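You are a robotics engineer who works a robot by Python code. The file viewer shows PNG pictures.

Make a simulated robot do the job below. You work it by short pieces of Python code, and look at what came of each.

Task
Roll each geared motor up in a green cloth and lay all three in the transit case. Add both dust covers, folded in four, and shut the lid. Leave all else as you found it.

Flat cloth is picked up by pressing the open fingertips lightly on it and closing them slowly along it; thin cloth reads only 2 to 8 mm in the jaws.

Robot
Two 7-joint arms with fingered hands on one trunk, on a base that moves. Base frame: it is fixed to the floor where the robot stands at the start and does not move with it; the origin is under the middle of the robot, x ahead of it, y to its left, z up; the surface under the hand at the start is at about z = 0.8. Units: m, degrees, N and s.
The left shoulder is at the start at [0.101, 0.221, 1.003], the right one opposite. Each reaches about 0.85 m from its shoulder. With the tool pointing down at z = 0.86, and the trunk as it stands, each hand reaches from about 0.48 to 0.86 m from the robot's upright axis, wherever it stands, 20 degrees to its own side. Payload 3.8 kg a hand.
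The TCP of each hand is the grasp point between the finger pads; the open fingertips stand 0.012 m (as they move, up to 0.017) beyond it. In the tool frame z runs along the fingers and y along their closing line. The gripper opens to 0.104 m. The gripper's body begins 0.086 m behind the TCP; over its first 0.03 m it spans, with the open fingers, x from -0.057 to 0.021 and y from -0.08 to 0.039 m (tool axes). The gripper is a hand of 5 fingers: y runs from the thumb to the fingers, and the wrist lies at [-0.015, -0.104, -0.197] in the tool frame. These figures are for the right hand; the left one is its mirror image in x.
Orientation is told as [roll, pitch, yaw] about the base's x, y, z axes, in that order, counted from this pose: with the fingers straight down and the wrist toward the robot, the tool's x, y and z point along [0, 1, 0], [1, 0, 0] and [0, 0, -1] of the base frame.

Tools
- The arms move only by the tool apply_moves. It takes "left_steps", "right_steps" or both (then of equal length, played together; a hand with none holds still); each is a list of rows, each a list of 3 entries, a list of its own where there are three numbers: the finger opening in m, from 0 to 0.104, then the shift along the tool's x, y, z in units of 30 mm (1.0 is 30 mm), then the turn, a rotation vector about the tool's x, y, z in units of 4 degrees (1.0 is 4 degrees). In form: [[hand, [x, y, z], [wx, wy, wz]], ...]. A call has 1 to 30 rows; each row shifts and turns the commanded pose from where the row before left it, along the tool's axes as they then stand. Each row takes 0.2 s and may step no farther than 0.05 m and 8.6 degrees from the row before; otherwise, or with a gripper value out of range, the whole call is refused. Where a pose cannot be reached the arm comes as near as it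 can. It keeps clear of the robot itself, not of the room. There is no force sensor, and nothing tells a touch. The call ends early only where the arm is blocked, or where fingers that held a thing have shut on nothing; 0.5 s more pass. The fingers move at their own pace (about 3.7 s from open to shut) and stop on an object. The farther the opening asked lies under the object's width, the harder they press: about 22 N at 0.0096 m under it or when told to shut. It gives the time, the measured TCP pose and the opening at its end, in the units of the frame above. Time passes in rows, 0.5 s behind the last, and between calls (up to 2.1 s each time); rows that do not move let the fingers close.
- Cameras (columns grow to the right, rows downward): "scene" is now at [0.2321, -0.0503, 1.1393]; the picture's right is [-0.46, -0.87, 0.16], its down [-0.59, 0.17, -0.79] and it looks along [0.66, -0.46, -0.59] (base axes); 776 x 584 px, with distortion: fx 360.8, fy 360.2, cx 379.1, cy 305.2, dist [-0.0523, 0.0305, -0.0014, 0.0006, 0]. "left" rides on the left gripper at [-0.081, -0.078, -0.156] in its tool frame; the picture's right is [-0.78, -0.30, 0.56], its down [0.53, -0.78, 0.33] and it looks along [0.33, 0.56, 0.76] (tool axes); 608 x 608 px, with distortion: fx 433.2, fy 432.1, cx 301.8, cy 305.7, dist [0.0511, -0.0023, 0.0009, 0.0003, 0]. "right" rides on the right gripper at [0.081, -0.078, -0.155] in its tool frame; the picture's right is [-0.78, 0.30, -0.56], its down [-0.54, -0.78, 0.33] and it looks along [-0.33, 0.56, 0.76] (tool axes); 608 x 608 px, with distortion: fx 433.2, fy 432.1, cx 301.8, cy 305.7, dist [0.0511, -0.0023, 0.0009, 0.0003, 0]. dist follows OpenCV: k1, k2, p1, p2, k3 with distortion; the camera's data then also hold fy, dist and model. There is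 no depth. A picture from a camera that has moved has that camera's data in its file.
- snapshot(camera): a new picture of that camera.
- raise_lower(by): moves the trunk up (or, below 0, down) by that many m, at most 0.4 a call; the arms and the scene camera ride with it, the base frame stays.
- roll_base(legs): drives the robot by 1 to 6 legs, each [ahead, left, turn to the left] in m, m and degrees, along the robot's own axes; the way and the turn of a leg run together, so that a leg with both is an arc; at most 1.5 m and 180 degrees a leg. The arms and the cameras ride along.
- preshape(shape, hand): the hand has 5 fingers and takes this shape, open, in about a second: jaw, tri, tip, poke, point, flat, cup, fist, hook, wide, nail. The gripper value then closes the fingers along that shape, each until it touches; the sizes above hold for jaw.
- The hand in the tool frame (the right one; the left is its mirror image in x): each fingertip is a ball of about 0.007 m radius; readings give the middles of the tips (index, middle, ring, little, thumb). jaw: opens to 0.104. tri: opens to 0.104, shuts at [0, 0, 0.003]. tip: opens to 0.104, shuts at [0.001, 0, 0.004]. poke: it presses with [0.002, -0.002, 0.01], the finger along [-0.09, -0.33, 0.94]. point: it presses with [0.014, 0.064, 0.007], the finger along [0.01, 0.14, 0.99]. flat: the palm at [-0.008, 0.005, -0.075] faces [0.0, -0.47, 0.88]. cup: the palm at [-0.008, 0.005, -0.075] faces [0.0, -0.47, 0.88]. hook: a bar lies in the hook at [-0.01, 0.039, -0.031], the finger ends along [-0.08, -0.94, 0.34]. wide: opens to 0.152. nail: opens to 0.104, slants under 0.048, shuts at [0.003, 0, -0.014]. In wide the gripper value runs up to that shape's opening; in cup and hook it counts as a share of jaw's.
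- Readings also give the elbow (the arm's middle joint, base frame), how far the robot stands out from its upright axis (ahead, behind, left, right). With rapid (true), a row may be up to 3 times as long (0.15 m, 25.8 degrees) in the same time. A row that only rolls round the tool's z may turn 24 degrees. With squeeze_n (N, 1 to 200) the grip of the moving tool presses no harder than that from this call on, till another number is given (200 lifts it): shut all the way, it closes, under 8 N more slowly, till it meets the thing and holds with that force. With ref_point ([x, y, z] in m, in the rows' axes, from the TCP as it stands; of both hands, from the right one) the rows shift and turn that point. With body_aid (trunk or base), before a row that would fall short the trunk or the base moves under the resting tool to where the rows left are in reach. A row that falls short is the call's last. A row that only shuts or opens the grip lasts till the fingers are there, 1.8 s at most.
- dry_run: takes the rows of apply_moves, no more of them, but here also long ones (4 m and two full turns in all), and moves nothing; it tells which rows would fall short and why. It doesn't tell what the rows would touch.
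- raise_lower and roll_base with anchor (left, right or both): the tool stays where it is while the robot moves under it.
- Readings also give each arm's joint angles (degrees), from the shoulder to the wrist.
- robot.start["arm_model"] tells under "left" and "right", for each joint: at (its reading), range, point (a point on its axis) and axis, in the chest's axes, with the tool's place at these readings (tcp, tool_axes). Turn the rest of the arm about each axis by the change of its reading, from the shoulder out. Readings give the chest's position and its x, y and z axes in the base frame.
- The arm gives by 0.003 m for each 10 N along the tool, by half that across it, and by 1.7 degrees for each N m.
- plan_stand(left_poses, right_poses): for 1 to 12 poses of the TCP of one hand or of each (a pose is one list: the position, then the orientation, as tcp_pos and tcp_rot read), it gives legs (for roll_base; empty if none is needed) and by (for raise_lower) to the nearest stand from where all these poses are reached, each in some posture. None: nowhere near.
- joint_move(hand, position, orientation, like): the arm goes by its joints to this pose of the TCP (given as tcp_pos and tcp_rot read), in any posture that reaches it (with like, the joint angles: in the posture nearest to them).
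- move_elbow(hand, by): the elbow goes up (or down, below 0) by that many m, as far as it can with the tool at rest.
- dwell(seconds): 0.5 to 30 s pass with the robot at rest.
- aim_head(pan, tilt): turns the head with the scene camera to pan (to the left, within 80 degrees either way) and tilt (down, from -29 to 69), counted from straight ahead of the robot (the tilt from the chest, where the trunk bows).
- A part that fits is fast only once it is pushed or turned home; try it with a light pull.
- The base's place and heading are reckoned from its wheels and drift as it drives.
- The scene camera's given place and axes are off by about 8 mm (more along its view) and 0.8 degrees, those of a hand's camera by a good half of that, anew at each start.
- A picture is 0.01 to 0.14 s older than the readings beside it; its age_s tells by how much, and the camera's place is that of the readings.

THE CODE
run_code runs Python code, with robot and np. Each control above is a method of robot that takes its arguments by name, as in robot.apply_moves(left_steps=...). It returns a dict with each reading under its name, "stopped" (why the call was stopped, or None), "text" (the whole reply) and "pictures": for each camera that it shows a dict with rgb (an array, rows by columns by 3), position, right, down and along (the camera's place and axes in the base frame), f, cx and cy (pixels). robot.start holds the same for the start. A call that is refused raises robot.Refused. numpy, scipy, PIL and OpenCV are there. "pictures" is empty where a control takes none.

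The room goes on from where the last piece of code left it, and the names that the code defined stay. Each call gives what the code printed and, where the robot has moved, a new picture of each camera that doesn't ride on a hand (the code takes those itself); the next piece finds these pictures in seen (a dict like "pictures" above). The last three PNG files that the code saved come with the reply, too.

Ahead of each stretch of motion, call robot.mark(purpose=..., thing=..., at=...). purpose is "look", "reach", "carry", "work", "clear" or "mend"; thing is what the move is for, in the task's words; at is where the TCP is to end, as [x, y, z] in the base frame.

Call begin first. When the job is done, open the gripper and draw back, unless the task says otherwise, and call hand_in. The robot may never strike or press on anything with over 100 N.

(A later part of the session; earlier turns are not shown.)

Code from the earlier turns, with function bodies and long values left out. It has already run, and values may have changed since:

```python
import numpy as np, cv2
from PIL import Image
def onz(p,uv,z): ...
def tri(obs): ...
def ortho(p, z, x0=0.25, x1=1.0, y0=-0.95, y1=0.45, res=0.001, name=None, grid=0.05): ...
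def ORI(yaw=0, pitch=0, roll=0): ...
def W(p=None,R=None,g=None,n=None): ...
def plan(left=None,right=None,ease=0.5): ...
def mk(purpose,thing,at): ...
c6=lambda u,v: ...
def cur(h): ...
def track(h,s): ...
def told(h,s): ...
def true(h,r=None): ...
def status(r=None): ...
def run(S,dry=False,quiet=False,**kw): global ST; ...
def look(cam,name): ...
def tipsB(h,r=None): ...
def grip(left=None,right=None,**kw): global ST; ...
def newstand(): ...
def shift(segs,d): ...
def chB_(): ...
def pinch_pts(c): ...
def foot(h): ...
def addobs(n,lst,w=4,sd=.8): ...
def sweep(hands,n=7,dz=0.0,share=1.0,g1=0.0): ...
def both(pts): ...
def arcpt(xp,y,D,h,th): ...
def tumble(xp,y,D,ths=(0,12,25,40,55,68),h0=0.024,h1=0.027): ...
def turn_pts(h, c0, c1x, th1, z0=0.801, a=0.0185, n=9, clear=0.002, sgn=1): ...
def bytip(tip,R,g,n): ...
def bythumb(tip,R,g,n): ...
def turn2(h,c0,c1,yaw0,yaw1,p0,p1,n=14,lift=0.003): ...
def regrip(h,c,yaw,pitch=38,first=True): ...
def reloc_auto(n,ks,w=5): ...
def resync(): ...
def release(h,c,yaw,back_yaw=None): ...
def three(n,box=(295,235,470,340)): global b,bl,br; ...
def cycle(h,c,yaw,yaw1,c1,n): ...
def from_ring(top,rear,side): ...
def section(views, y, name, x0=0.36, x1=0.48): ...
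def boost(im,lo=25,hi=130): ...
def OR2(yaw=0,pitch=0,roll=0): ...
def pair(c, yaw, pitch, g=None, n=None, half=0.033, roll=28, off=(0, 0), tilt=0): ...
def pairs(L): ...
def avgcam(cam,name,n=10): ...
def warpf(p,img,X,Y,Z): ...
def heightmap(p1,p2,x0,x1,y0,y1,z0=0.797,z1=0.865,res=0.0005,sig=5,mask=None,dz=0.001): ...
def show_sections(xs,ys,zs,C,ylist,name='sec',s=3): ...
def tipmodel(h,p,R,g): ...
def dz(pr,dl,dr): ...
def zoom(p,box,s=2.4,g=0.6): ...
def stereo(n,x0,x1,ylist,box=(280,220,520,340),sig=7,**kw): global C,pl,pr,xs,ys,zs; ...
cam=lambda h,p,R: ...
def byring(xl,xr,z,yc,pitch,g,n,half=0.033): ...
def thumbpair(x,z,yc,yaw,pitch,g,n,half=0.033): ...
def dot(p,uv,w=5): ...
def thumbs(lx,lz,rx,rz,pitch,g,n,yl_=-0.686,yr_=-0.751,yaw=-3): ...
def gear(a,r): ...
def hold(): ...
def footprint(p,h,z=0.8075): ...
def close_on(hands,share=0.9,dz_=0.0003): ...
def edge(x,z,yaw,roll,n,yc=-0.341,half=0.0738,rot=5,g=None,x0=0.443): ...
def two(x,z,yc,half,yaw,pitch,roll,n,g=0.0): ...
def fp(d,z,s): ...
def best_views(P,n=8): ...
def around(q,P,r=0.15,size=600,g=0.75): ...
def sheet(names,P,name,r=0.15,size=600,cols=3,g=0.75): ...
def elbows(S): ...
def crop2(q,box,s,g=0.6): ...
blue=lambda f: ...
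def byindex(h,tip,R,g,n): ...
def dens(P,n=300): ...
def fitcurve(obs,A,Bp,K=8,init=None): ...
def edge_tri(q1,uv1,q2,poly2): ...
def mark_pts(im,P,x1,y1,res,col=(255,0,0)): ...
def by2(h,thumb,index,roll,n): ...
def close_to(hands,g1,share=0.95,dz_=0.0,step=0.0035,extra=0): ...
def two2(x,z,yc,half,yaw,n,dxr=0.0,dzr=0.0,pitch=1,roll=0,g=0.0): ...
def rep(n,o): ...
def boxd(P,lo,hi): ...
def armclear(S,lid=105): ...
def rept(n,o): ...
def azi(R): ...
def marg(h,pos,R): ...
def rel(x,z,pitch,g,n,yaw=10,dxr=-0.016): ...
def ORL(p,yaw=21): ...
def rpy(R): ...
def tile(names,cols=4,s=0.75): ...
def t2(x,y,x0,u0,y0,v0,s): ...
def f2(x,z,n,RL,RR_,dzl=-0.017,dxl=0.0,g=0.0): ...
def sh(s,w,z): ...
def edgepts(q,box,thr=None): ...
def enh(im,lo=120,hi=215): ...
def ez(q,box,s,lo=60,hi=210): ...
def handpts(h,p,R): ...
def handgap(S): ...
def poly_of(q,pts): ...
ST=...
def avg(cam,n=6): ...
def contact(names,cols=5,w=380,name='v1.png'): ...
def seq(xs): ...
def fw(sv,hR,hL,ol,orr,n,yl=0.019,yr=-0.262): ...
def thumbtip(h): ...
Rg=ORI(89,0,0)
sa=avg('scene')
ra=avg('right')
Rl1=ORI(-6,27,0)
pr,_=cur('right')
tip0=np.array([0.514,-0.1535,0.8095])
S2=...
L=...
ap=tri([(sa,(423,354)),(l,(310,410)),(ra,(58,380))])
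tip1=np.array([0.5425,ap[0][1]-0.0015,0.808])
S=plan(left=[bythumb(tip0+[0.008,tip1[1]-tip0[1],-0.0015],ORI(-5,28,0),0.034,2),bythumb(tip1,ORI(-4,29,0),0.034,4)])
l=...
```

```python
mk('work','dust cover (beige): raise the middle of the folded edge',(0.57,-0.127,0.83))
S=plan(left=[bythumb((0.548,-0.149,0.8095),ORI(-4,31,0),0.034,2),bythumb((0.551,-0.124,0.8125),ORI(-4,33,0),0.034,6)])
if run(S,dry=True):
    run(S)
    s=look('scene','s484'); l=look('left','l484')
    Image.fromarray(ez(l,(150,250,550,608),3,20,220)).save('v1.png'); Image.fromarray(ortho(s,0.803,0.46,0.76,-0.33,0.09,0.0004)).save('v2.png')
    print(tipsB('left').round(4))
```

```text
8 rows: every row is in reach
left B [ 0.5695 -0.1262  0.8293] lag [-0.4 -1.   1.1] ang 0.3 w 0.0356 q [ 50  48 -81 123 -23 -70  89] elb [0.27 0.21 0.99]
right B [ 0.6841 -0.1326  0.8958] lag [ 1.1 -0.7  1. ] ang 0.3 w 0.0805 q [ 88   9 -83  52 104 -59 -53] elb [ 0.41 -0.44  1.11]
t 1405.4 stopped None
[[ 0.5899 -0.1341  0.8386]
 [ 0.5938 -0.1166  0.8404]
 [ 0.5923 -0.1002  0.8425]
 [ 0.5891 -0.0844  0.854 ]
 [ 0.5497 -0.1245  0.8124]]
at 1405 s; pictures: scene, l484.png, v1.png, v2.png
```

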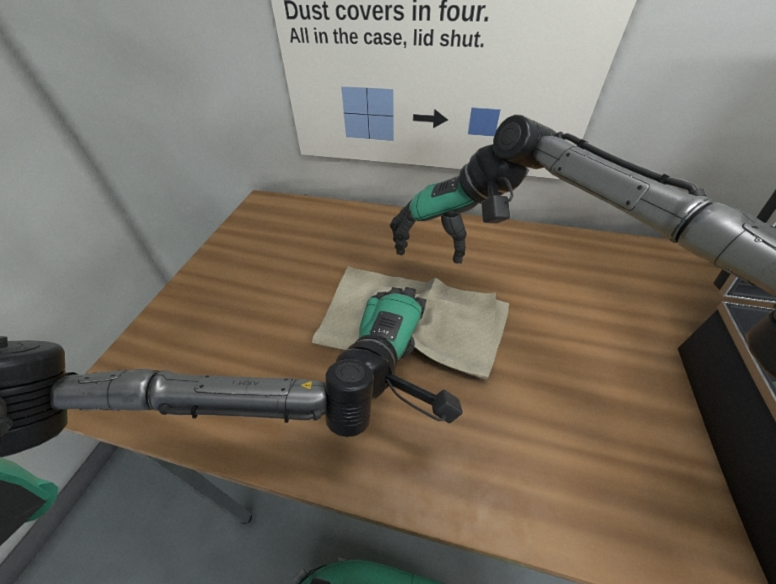

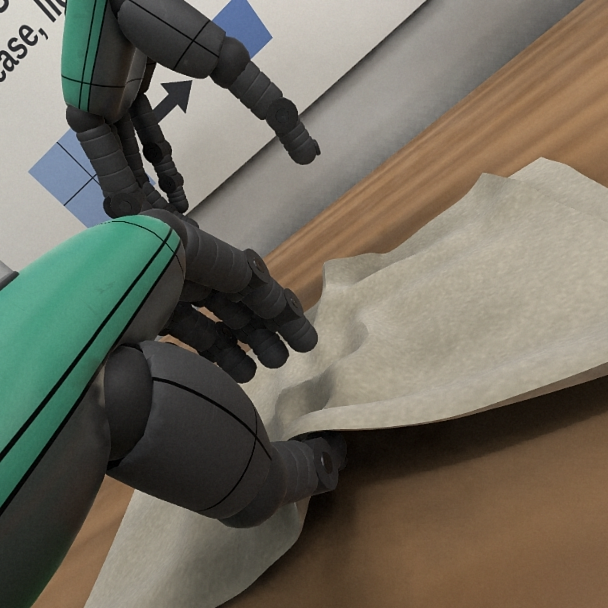

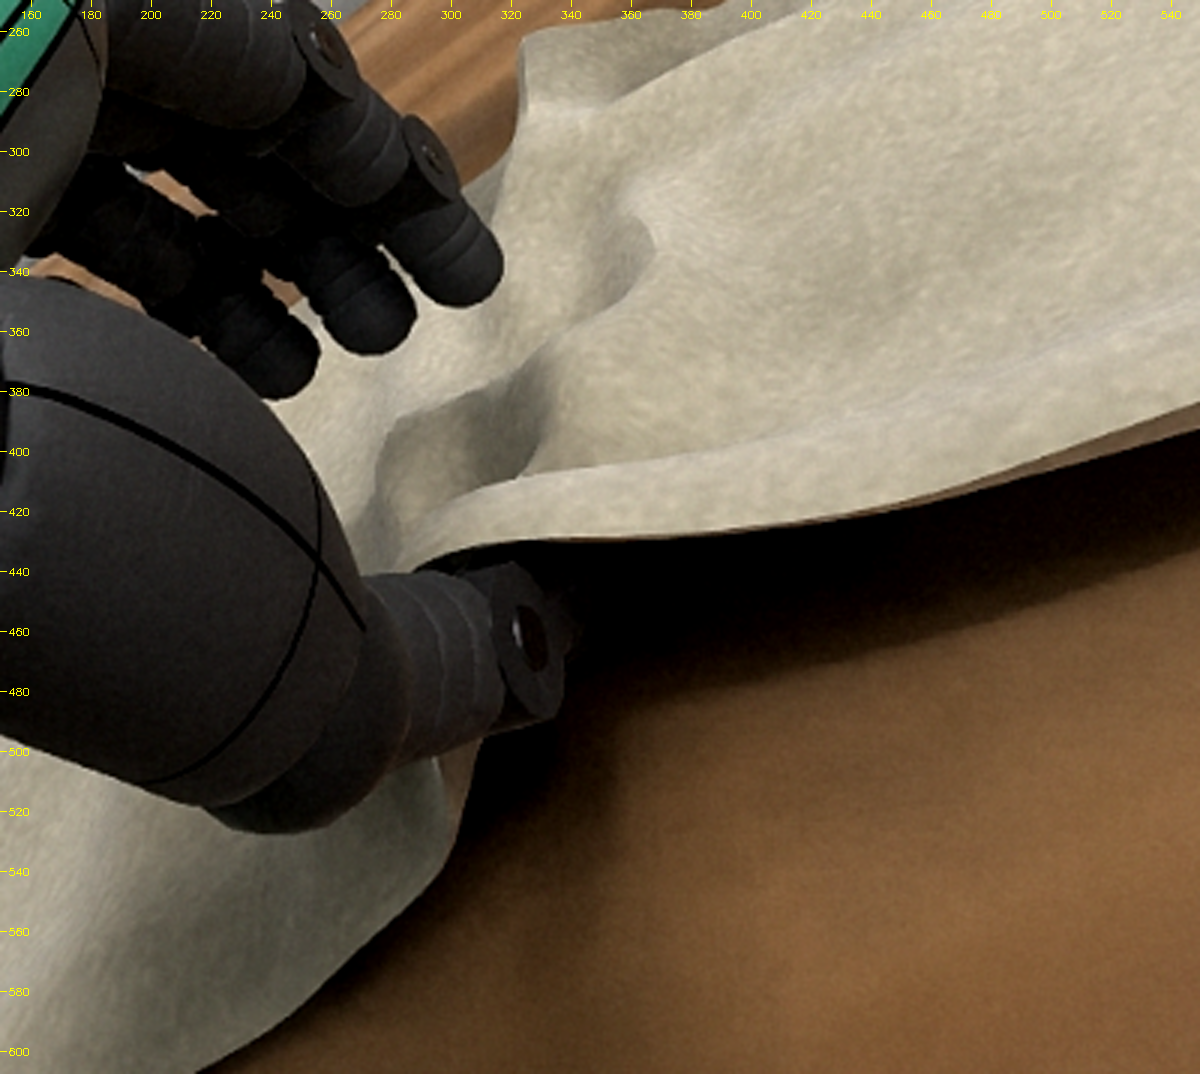

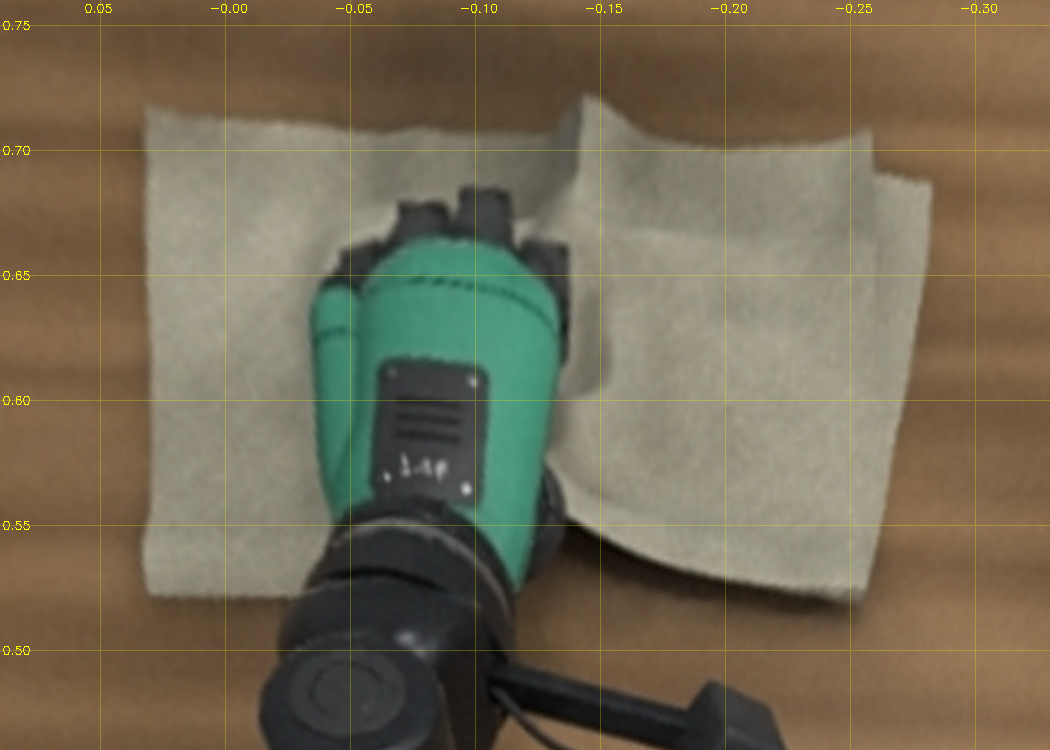

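```python
Rpin=ORI(80,0,0); pin=np.array([0.583,-0.222,0.8115])
S=plan(left=[W(n=5),W(n=4),W(n=2)],right=[W((0.635,-0.205,0.875),ORI(83,0,-3),0.058,5),W(pin+[0.002,0,0.018],Rpin,0.04,4),W(pin,Rpin,0.036,2)])
elbows(S); handgap(S)
S2=plan(left=[W(n=11),bythumb((0.5515,-0.1005,0.8125),ORI(-4,33,0),0.034,6)])
S['left']=S2['left']; S['right']+= [S['right'][-1]]*6
if run(S,dry=True):
    mk('work','dust cover (beige): hold the right half while the thumb finds the middle',pin); run(S)
    s=look('scene','s485'); l=look('left','l485'); r_=look('right','r485')
    Image.fromarray(np.hstack([l['rgb'],r_['rgb']])).save('v1.png'); Image.fromarray(ortho(s,0.803,0.46,0.76,-0.33,0.09,0.0004)).save('v2.png')
    print(tipsB('left').round(4))
```

```text
left elbow zmin 0.99 end [0.27 0.21 0.99] margin 22.0 j 3 qend [ 48.  47. -81. 122. -23. -70.  88.]
right elbow zmin 1.07 end [ 0.37 -0.57  1.07] margin 35.0 j 1 qend [ 79.  35. -88.  88.  95. -48. -36.]
hand gap (np.float64(0.056), (np.int64(1), np.int64(1)))
17 rows: every row is in reach
left B [ 0.5701 -0.1029  0.8289] lag [-0.3 -1.1  0.7] ang 0.3 w 0.0356 q [ 49  52 -80 124 -23 -66  90] elb [0.26 0.23 1.  ]
right B [ 0.584  -0.2211  0.8146] lag [1.1 0.7 3.2] ang 0.1 w 0.036 q [ 80  36 -90  87  98 -47 -38] elb [ 0.37 -0.57  1.08]
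t 1409.3 stopped None
[[ 0.5905 -0.1107  0.8382]
 [ 0.5944 -0.0932  0.84  ]
 [ 0.5929 -0.0768  0.8421]
 [ 0.5897 -0.061   0.8535]
 [ 0.5503 -0.1011  0.812 ]]
at 1409 s; pictures: scene, r485.png, v1.png, v2.png
```

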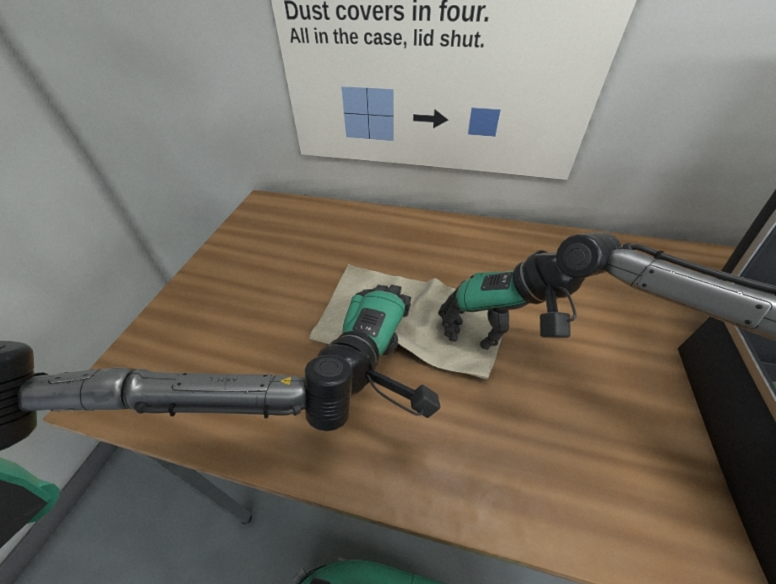

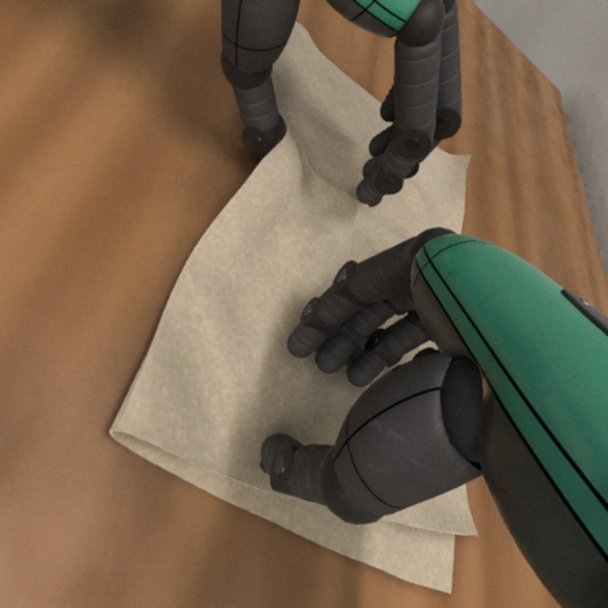

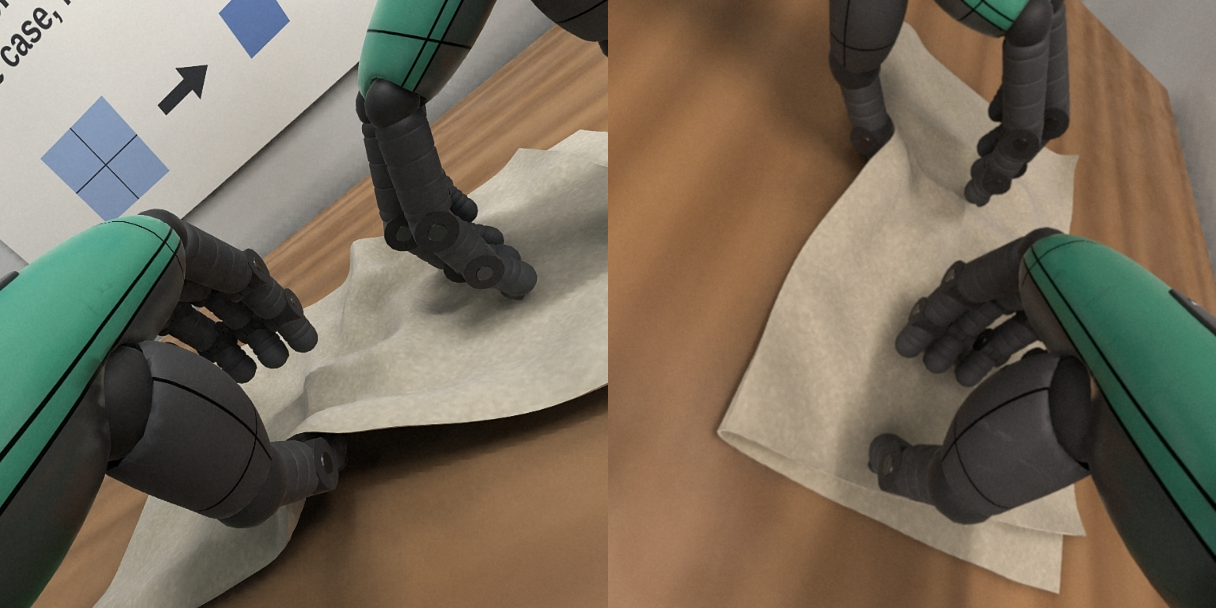

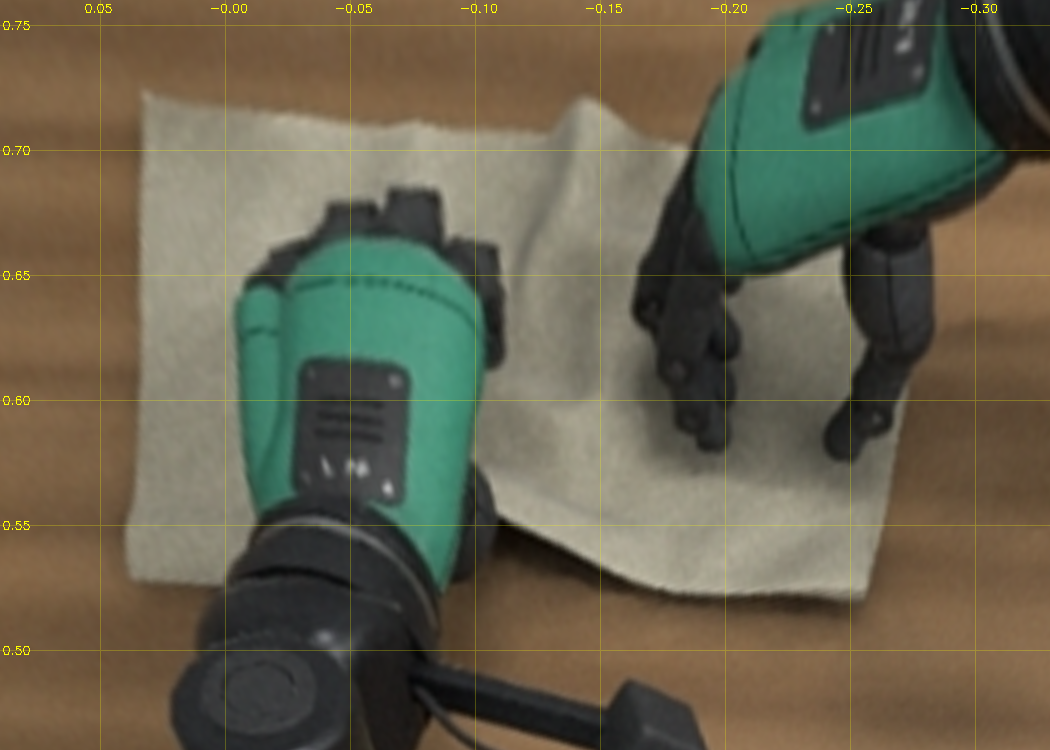

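```python
t0=np.array([0.551,-0.1005,0.8125])
S=plan(left=[bythumb(t0+[0.001,0,0.006],ORI(-4,35,0),0.016,4),bythumb(t0+[0.001,0,0.008],ORI(-4,36,0),0.003,3),bythumb(t0+[0.001,0,0.008],ORI(-4,36,0),0.0,2)])
mk('work','dust cover (beige): pinch the middle of the folded edge',S['left'][-1][0]); run(S)
l=look('left','l486'); r_=look('right','r486')
Image.fromarray(np.hstack([ez(l,(200,300,440,500),3,20,220),ez(r_,(200,60,440,260),3,20,220)])).save('v1.png')
```

```text
left B [ 0.5564 -0.1024  0.8286] lag [ 0.  -1.7  1.6] ang 0.2 w 0.0 q [ 47  53 -82 126 -29 -68  93] elb [0.25 0.23 1.  ]
right B [ 0.5842 -0.222   0.8145] lag [ 1.3 -0.1  3.2] ang 0.1 w 0.0267 q [ 80  36 -90  87  98 -48 -38] elb [ 0.37 -0.57  1.08]
t 1412.5 stopped None
at 1413 s; pictures: scene, l486.png, r486.png, v1.png
```

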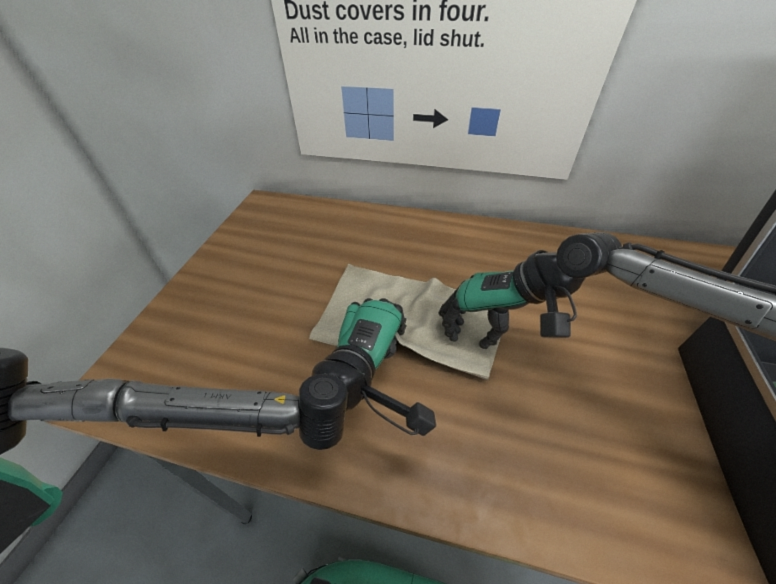

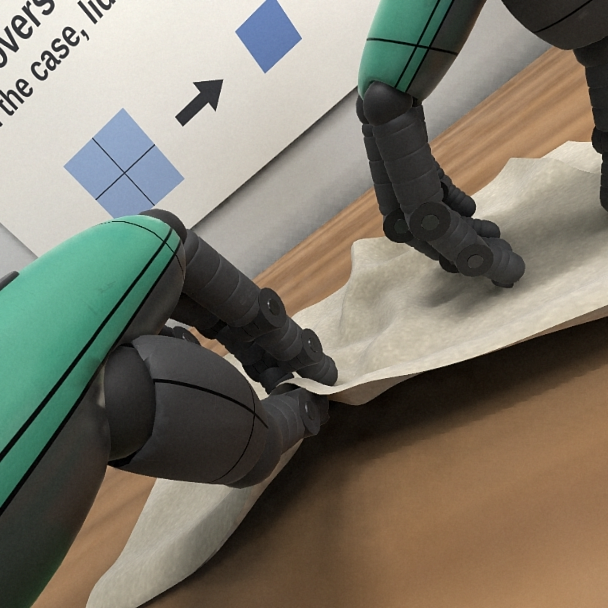

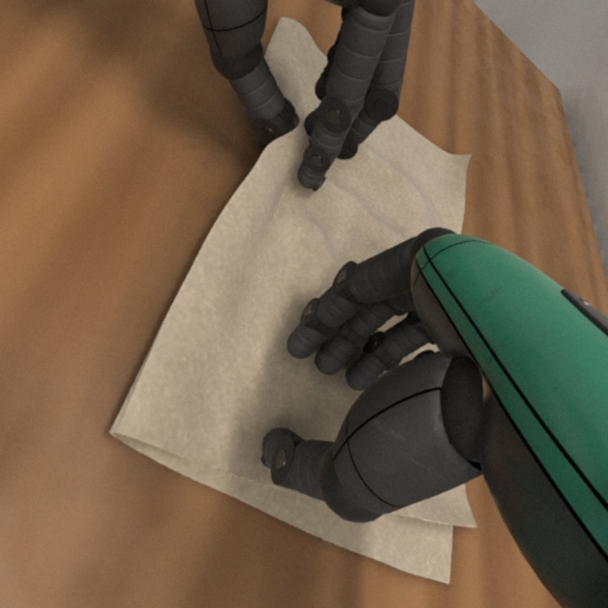

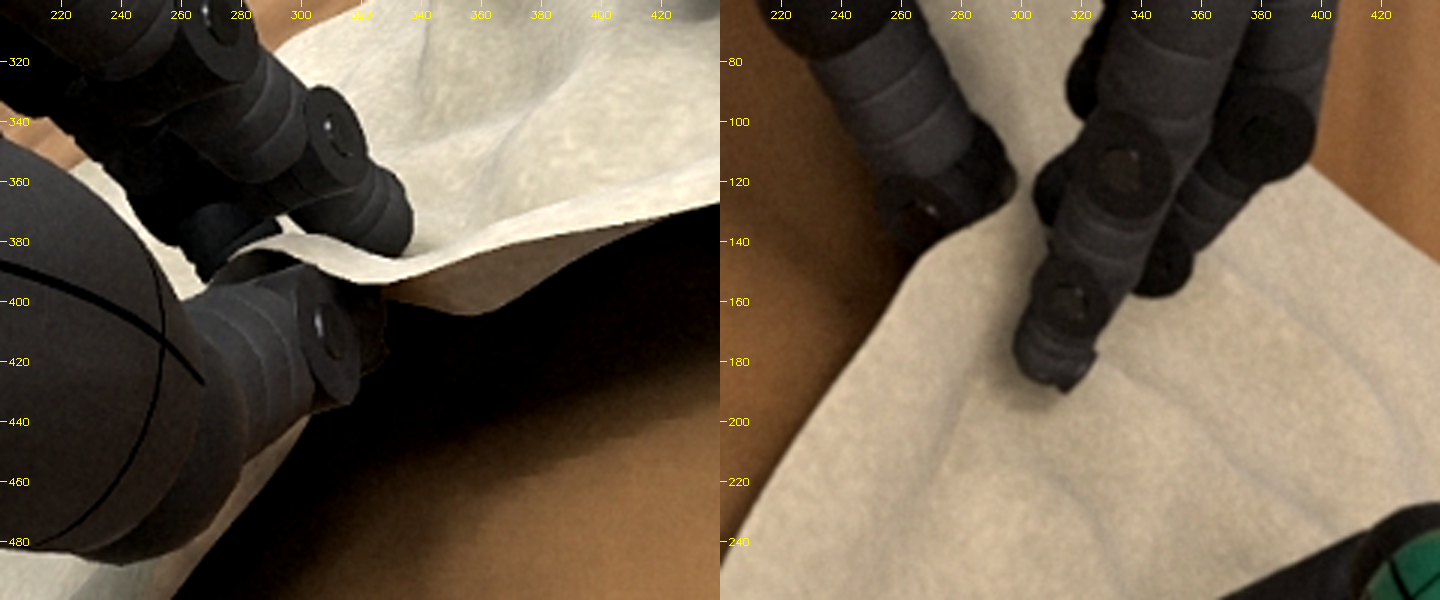

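```python
pr,_=cur('right')
L=[(W((0.556,-0.1007,0.829),ORI(-4,36,0),0.0,2),W(pr+[0.003,-0.002,0.03],Rpin,0.04,2)),
   (W((0.555,-0.104,0.86),ORI(-4,42,0),0.0,5),W((0.64,-0.19,0.88),ORI(84,0,-3),0.06,5)),
   (W((0.555,-0.108,0.897),ORI(-4,48,0),0.0,6),W((0.66,-0.125,0.895),ORI(87,0,-6),0.075,6))]
S=plan(**pairs(L)); elbows(S); handgap(S)
if run(S,dry=True):
    mk('work','dust cover (beige): raise a tent along the middle',(0.555,-0.108,0.897)); run(S)
    s=look('scene','s487'); l=look('left','l487'); r_=look('right','r487')
    Image.fromarray(np.hstack([l['rgb'],r_['rgb']])).save('v1.png'); Image.fromarray(ez(s,(270,200,550,420),4,30,200)).save('v2.png')
```

```text
left elbow zmin 1.0 end [0.25 0.23 1.  ] margin 13.0 j 3 qend [ 46.  54. -81. 131. -41. -73.  94.]
right elbow zmin 1.08 end [ 0.41 -0.46  1.1 ] margin 35.0 j 1 qend [ 87.  12. -83.  61. 100. -57. -47.]
hand gap (np.float64(0.087), (np.int64(1), np.int64(1)))
13 rows: every row is in reach
left B [ 0.5548 -0.1091  0.8975] lag [-0.2 -1.2  0.6] ang 0.3 w 0.0 q [ 48  54 -82 132 -40 -73  94] elb [0.25 0.24 1.01]
right B [ 0.6611 -0.1249  0.8961] lag [1.  0.  1.1] ang 0.4 w 0.0742 q [ 88  12 -84  60 102 -58 -49] elb [ 0.41 -0.46  1.1 ]
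t 1415.8 stopped None
at 1416 s; pictures: scene, r487.png, v1.png, v2.png
```

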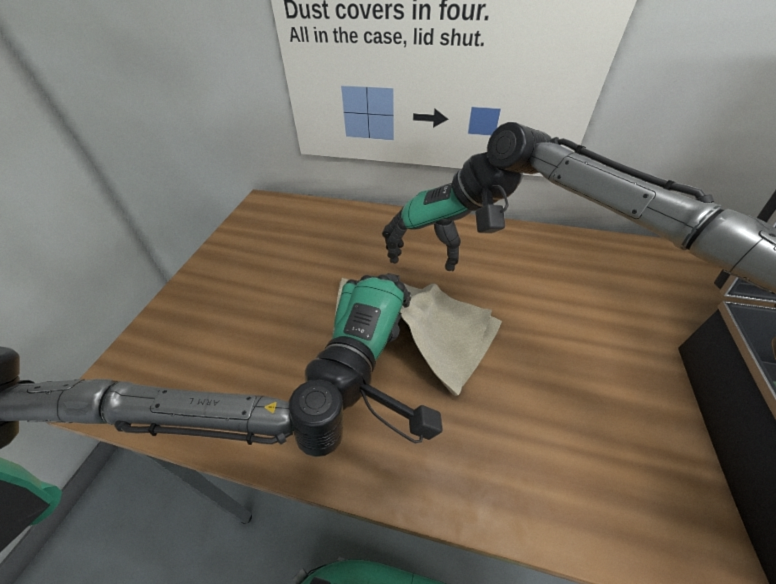

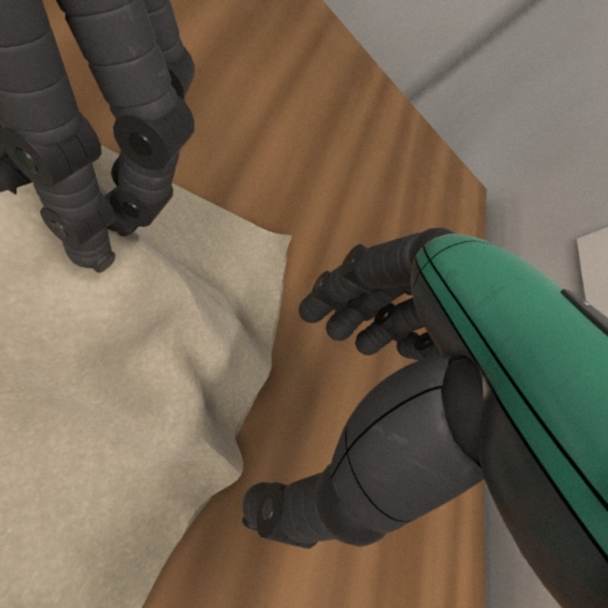

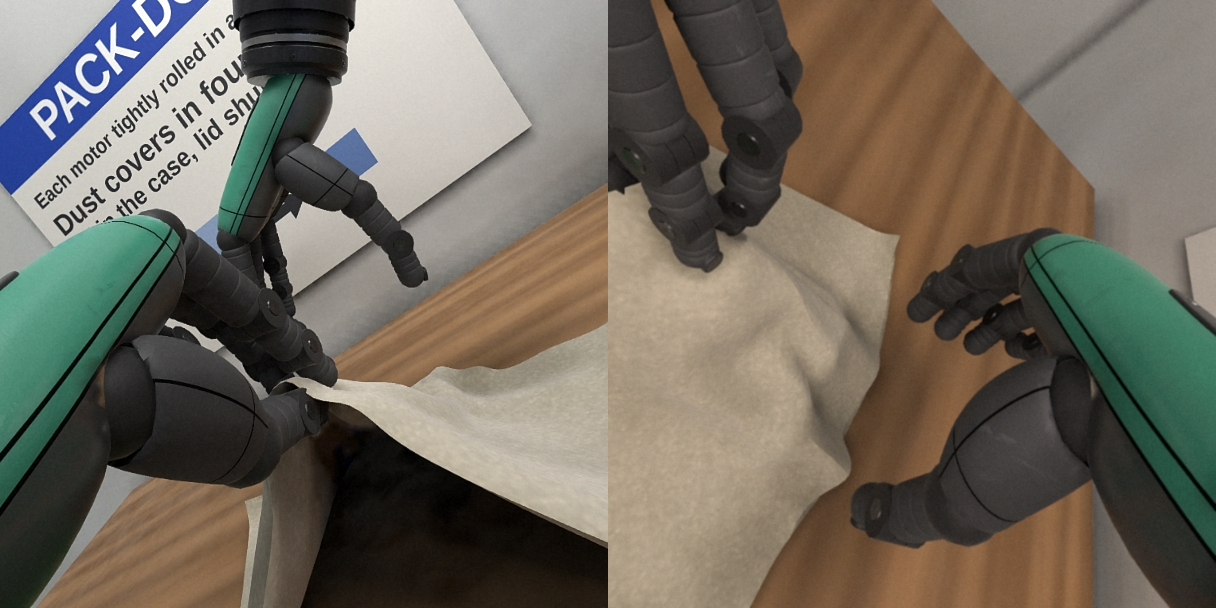

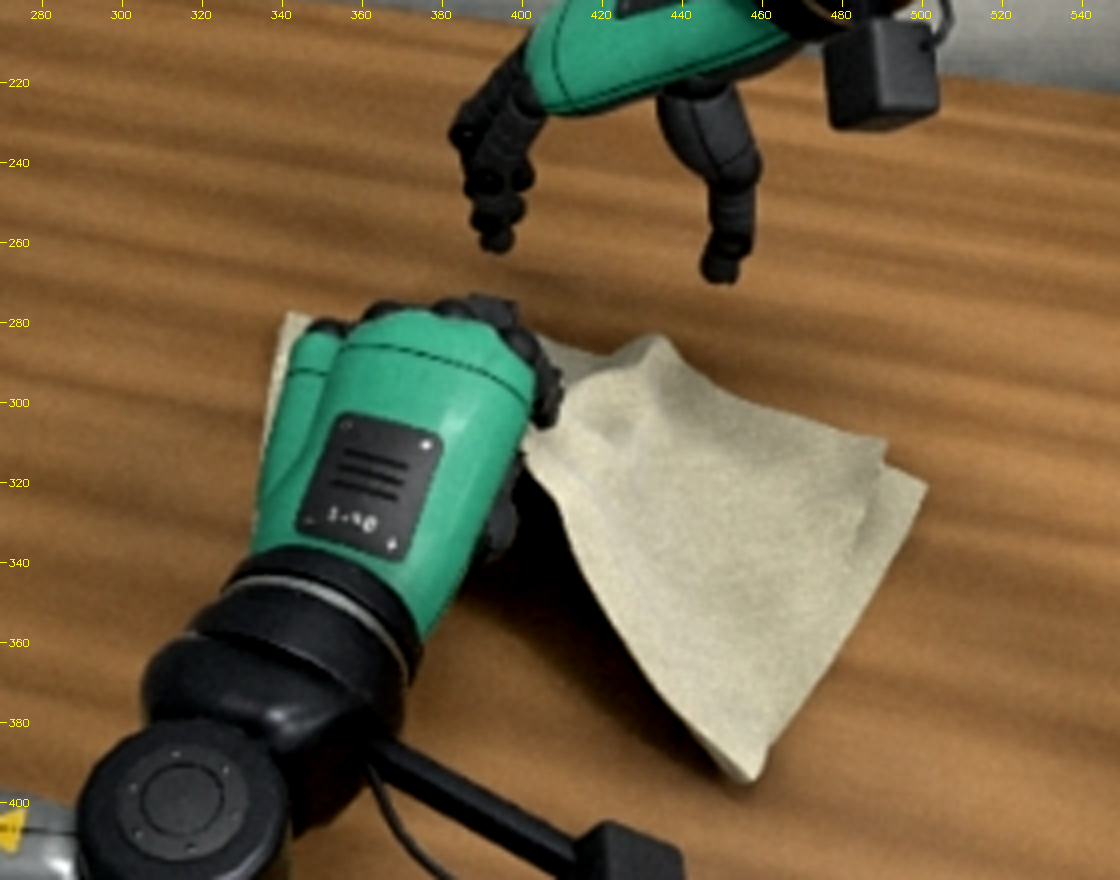

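```python
sa=avg('scene'); ra=avg('right'); la=avg('left')
Image.fromarray(ez(ra,(0,150,330,608),2.5 if False else 2,70,200)).save('v1.png')
Image.fromarray(ez(la,(200,330,608,608),3,0,200)).save('v2.png')
print('FL',onz(ra,(291,236),0.806).round(4),tri([(ra,(291,236)),(sa,(342,277))]))
print('ruck',tri([(ra,(243,470)),(sa,(433,283))]))
print('FRb',onz(sa,(501,321),0.802).round(4),'FRt',onz(sa,(491,309),0.81).round(4),'NR',onz(sa,(457,395),0.802).round(4))
print('left end',[onz(ra,u,0.803).round(3).tolist() for u in [(230,212),(175,186),(105,147)]],[onz(sa,u,0.803).round(3).tolist() for u in [(338,300),(334,330)]])
print('far edge',[onz(ra,u,0.803).round(3).tolist() for u in [(280,300),(272,372),(240,437),(185,535),(143,607)]])
print('NL',onz(la,(247,503),0.803).round(3),onz(la,(243,607),0.803).round(3),onz(la,(302,607),0.802).round(3),onz(la,(335,490),0.802).round(3))
```

```text
FL [0.6733 0.0354 0.806 ] (array([0.6682, 0.0246, 0.8169]), [array([ 0.1, -0. ]), array([0., 0.])])
ruck (array([ 0.6895, -0.1443,  0.8179]), [array([ 0.2, -0.2]), array([0.1, 0. ])])
FRb [ 0.6403 -0.2709  0.802 ] FRt [ 0.6568 -0.2516  0.81  ] NR [ 0.4828 -0.2146  0.802 ]
left end [[0.622, 0.019, 0.803], [0.581, 0.008, 0.803], [0.536, -0.001, 0.803]] [[0.622, 0.018, 0.803], [0.555, 0.002, 0.803]]
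far edge [[0.684, -0.021, 0.803], [0.696, -0.075, 0.803], [0.689, -0.124, 0.803], [0.677, -0.181, 0.803], [0.669, -0.213, 0.803]]
NL [0.696 0.045 0.803] [0.587 0.01  0.803] [ 0.568 -0.034  0.802] [ 0.648 -0.048  0.802]
at 1416 s; pictures: tmp_left.png, v1.png, v2.png
```

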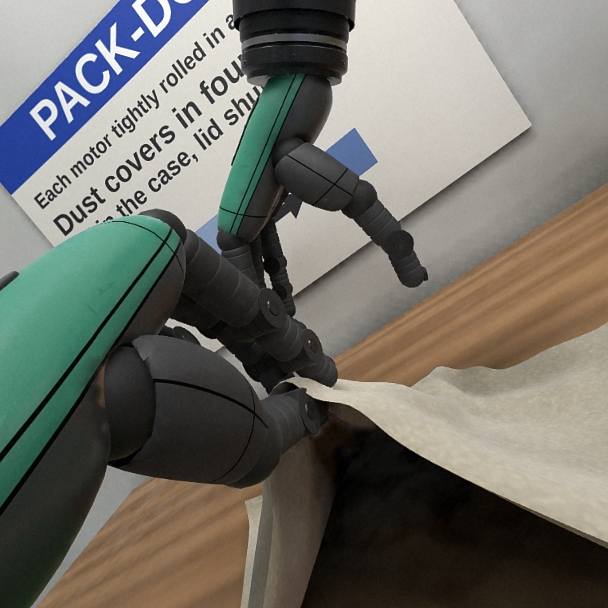

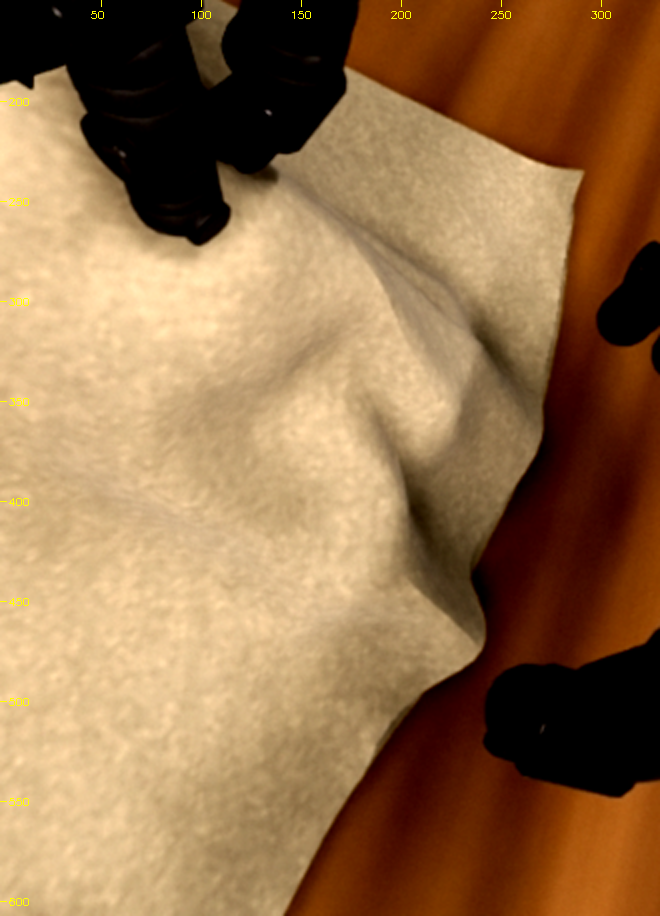

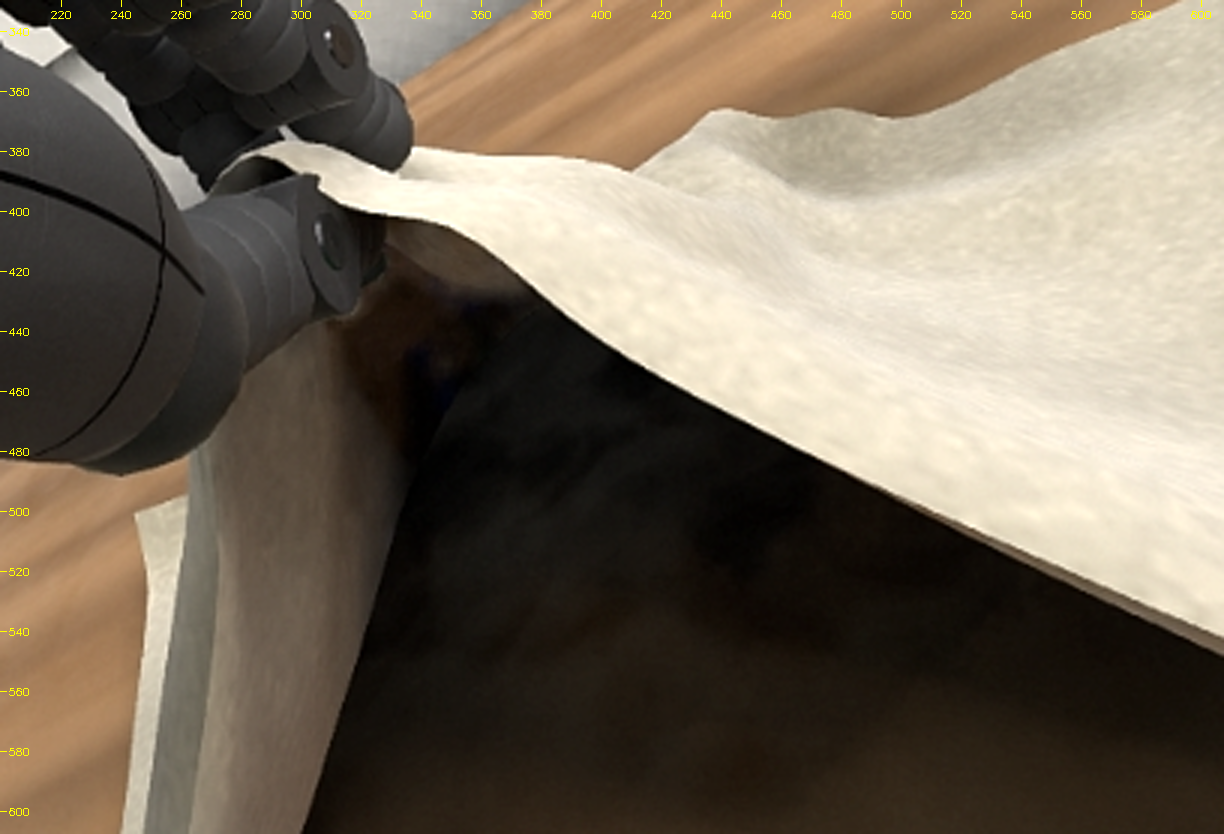

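```python
Rt=ORI(87,0,14); pt=np.array([0.615,-0.1135,0.8245])
S=plan(right=[W((0.636,-0.116,0.862),ORI(87,0,6),0.09,4),W(pt,Rt,0.095,5)])
S['right']+=[(pt,Rt,g) for g in np.linspace(0.088,0.03,9)]
S['left']=[(*cur('left'),0.0)]*len(S['right'])
elbows(S); handgap(S); del S['left']
if run(S,dry=True):
    mk('reach','dust cover (beige): middle of the tent',pt); run(S)
    s=look('scene','s488'); l=look('left','l488'); r_=look('right','r488')
    Image.fromarray(np.hstack([ez(l,(200,280,608,608),2,0,200),cv2.resize(ez(r_,(60,200,468,528),2,40,200),(816,656))])).save('v1.png'); Image.fromarray(ez(s,(270,200,550,420),4,30,200)).save('v2.png')
    print(tipsB('right').round(4))
```

```text
right elbow zmin 1.06 end [ 0.4  -0.4   1.06] margin 25.0 j 1 qend [ 79.   2. -79.  41. 108. -69. -53.]
left elbow zmin 1.0 end [0.25 0.23 1.  ] margin 13.0 j 3 qend [ 45.  53. -80. 131. -41. -73.  93.]
hand gap (np.float64(0.081), (np.int64(5), np.int64(2)))
18 rows: every row is in reach
left B [ 0.5551 -0.1094  0.8977] lag [ 0.  -1.5  0.8] ang 0.3 w 0.0 q [ 48  54 -82 132 -40 -73  94] elb [0.25 0.24 1.01]
right B [ 0.6168 -0.1137  0.8256] lag [ 1.9 -0.4  1.4] ang 0.1 w 0.031 q [ 80   1 -82  39 112 -69 -55] elb [ 0.41 -0.4   1.07]
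t 1422.3 stopped None
[[ 0.6104 -0.0928  0.8232]
 [ 0.6274 -0.0913  0.8198]
 [ 0.6434 -0.0929  0.8184]
 [ 0.6622 -0.0922  0.8272]
 [ 0.6148 -0.1352  0.822 ]]
at 1422 s; pictures: scene, r488.png, v1.png, v2.png
```

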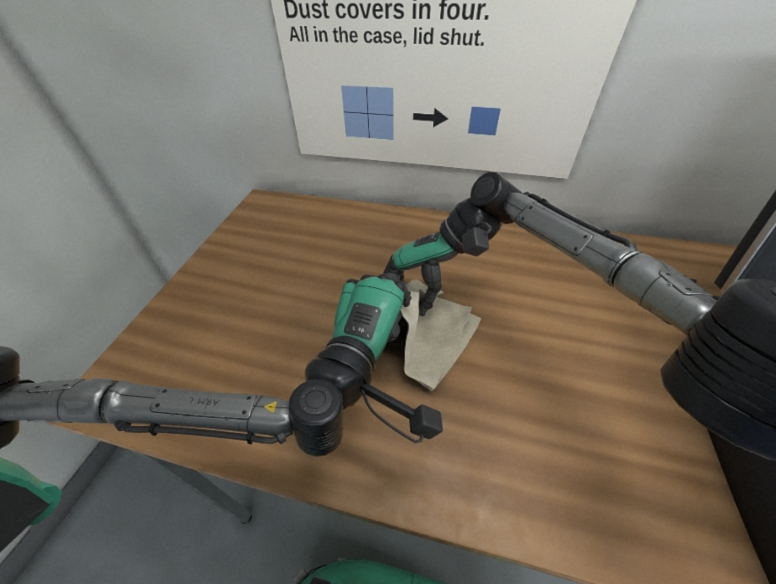

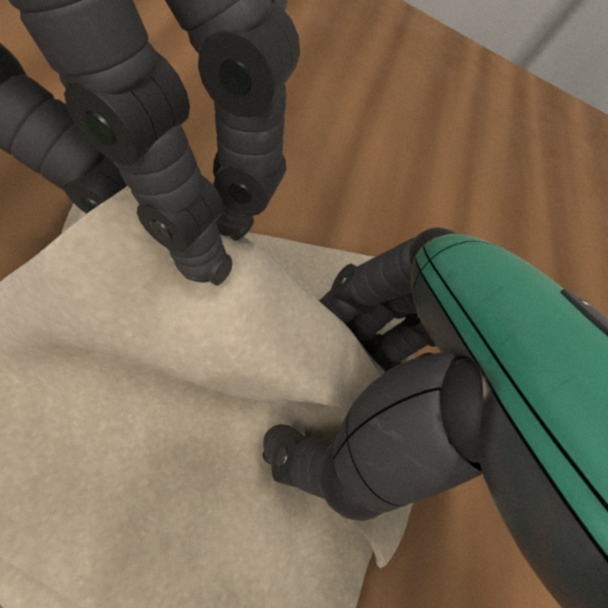

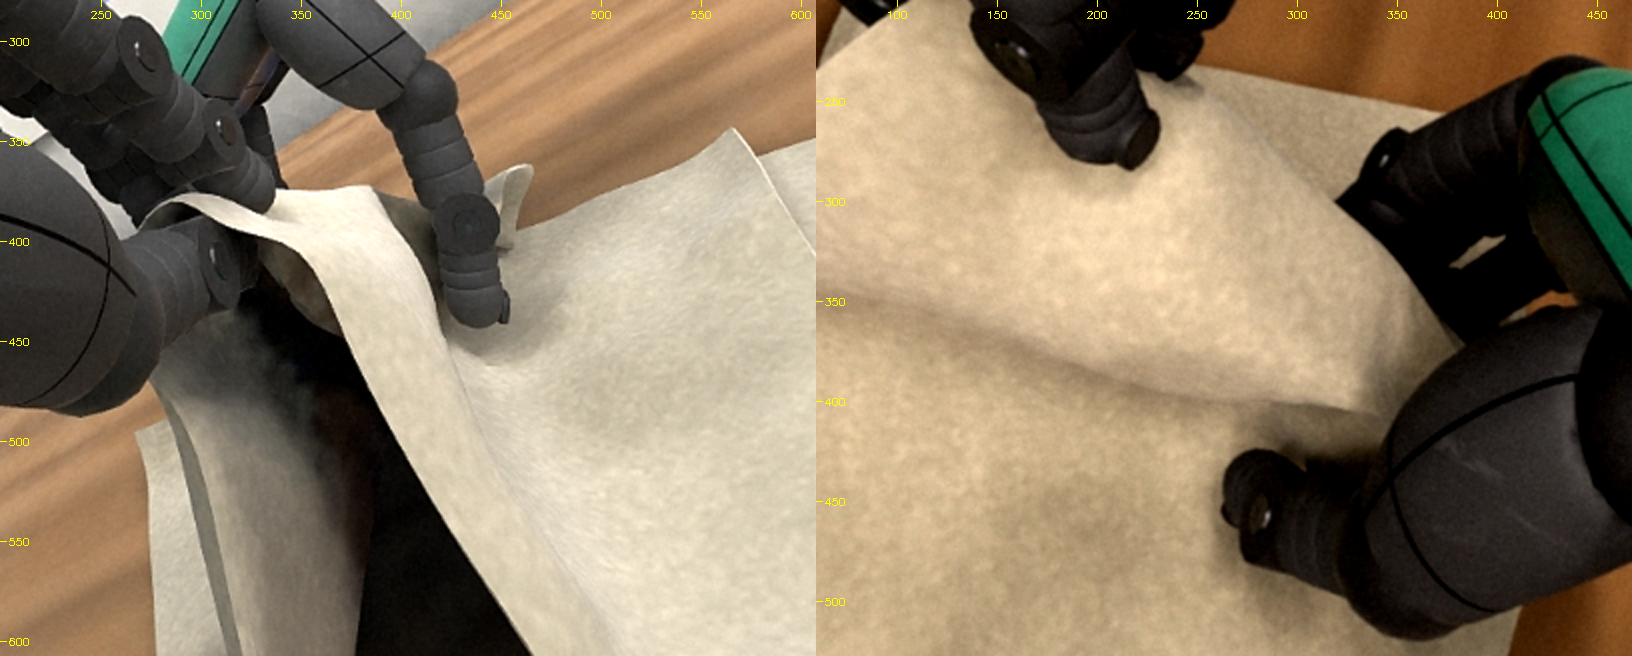

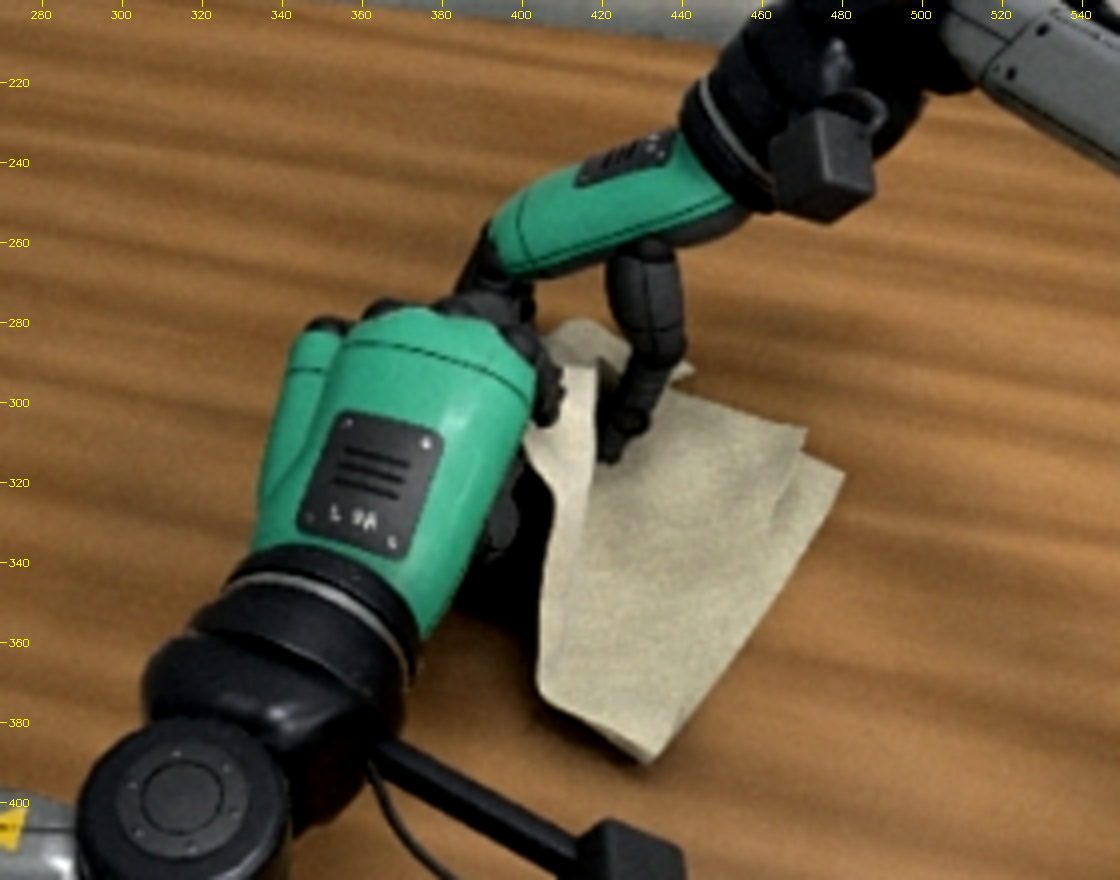

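```python
print('FRb',onz(s,(481,318),0.802).round(4),'FRt',onz(s,(471,306),0.81).round(4),'NR',onz(s,(432,390),0.802).round(4),'mid',onz(s,(458,355),0.802).round(4))
print('left end',[onz(r_,u,0.803).round(3).tolist() for u in [(255,234),(310,244),(372,257)]],'from left cam',onz(l,(267,496),0.817).round(3),onz(l,(277,607),0.803).round(3))
print('left foot',onz(l,(378,607),0.802).round(3),onz(l,(386,540),0.802).round(3))
```

```text
FRb [ 0.6388 -0.2371  0.802 ] FRt [ 0.6554 -0.2172  0.81  ] NR [ 0.482  -0.1778  0.802 ] mid [ 0.5531 -0.2077  0.802 ]
left end [[0.572, -0.022, 0.803], [0.604, -0.011, 0.803], [0.645, 0.001, 0.803]] from left cam [0.66  0.003 0.817] [ 0.576 -0.017  0.803]
left foot [ 0.55  -0.078  0.802] [ 0.584 -0.085  0.802]
at 1422 s; pictures: none, as the robot has not moved
```

```python
mk('work','dust cover (beige): pinch and lift into the second fold',(0.655,-0.1135,0.897))
S={'right':[(pt,Rt,g) for g in (0.021,0.012,0.004,0.0,0.0)]}; run(S); print(np.array(ST['right_fingertips']).round(4))
L=[(W((0.562,-0.108,0.915),ORI(-4,50,0),0.0,4),W((0.633,-0.1135,0.855),ORI(87,0,8),0.0,4)),
   (W((0.578,-0.108,0.945),ORI(-4,53,0),0.0,5),W((0.657,-0.1135,0.899),ORI(87,0,1),0.0,5))]
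S=plan(**pairs(L)); elbows(S); handgap(S); print([round(np.linalg.norm(a[0]-c[0]),3) for a,c in zip(S['left'],S['right'])])
if run(S,dry=True):
    run(S)
    s=look('scene','s489'); l=look('left','l489'); r_=look('right','r489')
    Image.fromarray(np.hstack([l['rgb'],r_['rgb']])).save('v1.png'); Image.fromarray(ez(s,(270,170,550,390),4,30,200)).save('v2.png')
```

```text
left B [ 0.5551 -0.1094  0.8976] lag [ 0.  -1.5  0.7] ang 0.3 w 0.0 q [ 48  54 -82 132 -40 -73  94] elb [0.25 0.24 1.01]
right B [ 0.6168 -0.1137  0.8257] lag [ 1.9 -0.5  1.6] ang 0.2 w 0.0116 q [ 80   1 -82  39 112 -69 -55] elb [ 0.41 -0.4   1.07]
t 1424.2 stopped None
[[ 0.0048  0.0118  0.0026]
 [-0.0112  0.0123  0.0019]
 [-0.0283  0.0103  0.0016]
 [-0.0424  0.0109 -0.0123]
 [ 0.001  -0.004  -0.0002]]
left elbow zmin 1.0 end [0.26 0.23 1.01] margin 12.0 j 3 qend [ 50.  54. -78. 132. -39. -72.  92.]
right elbow zmin 1.07 end [ 0.41 -0.43  1.1 ] margin 26.0 j 1 qend [ 88.   6. -81.  50. 105. -64. -49.]
hand gap (np.float64(0.082), (np.int64(5), np.int64(2)))
[np.float64(0.094), np.float64(0.093), np.float64(0.093), np.float64(0.093), np.float64(0.093), np.float64(0.092), np.float64(0.092), np.float64(0.092), np.float64(0.092)]
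9 rows: every row is in reach
left B [ 0.578  -0.1094  0.9453] lag [-0.1 -1.4  0.4] ang 0.1 w 0.0 q [ 50  54 -78 132 -38 -72  92] elb [0.26 0.24 1.01]
right B [ 0.6596 -0.1144  0.8999] lag [ 2.6 -1.1  1. ] ang 0.1 w 0.005 q [ 88   6 -83  48 108 -64 -52] elb [ 0.41 -0.43  1.11]
t 1426.8 stopped None
at 1427 s; pictures: scene, r489.png, v1.png, v2.png
```

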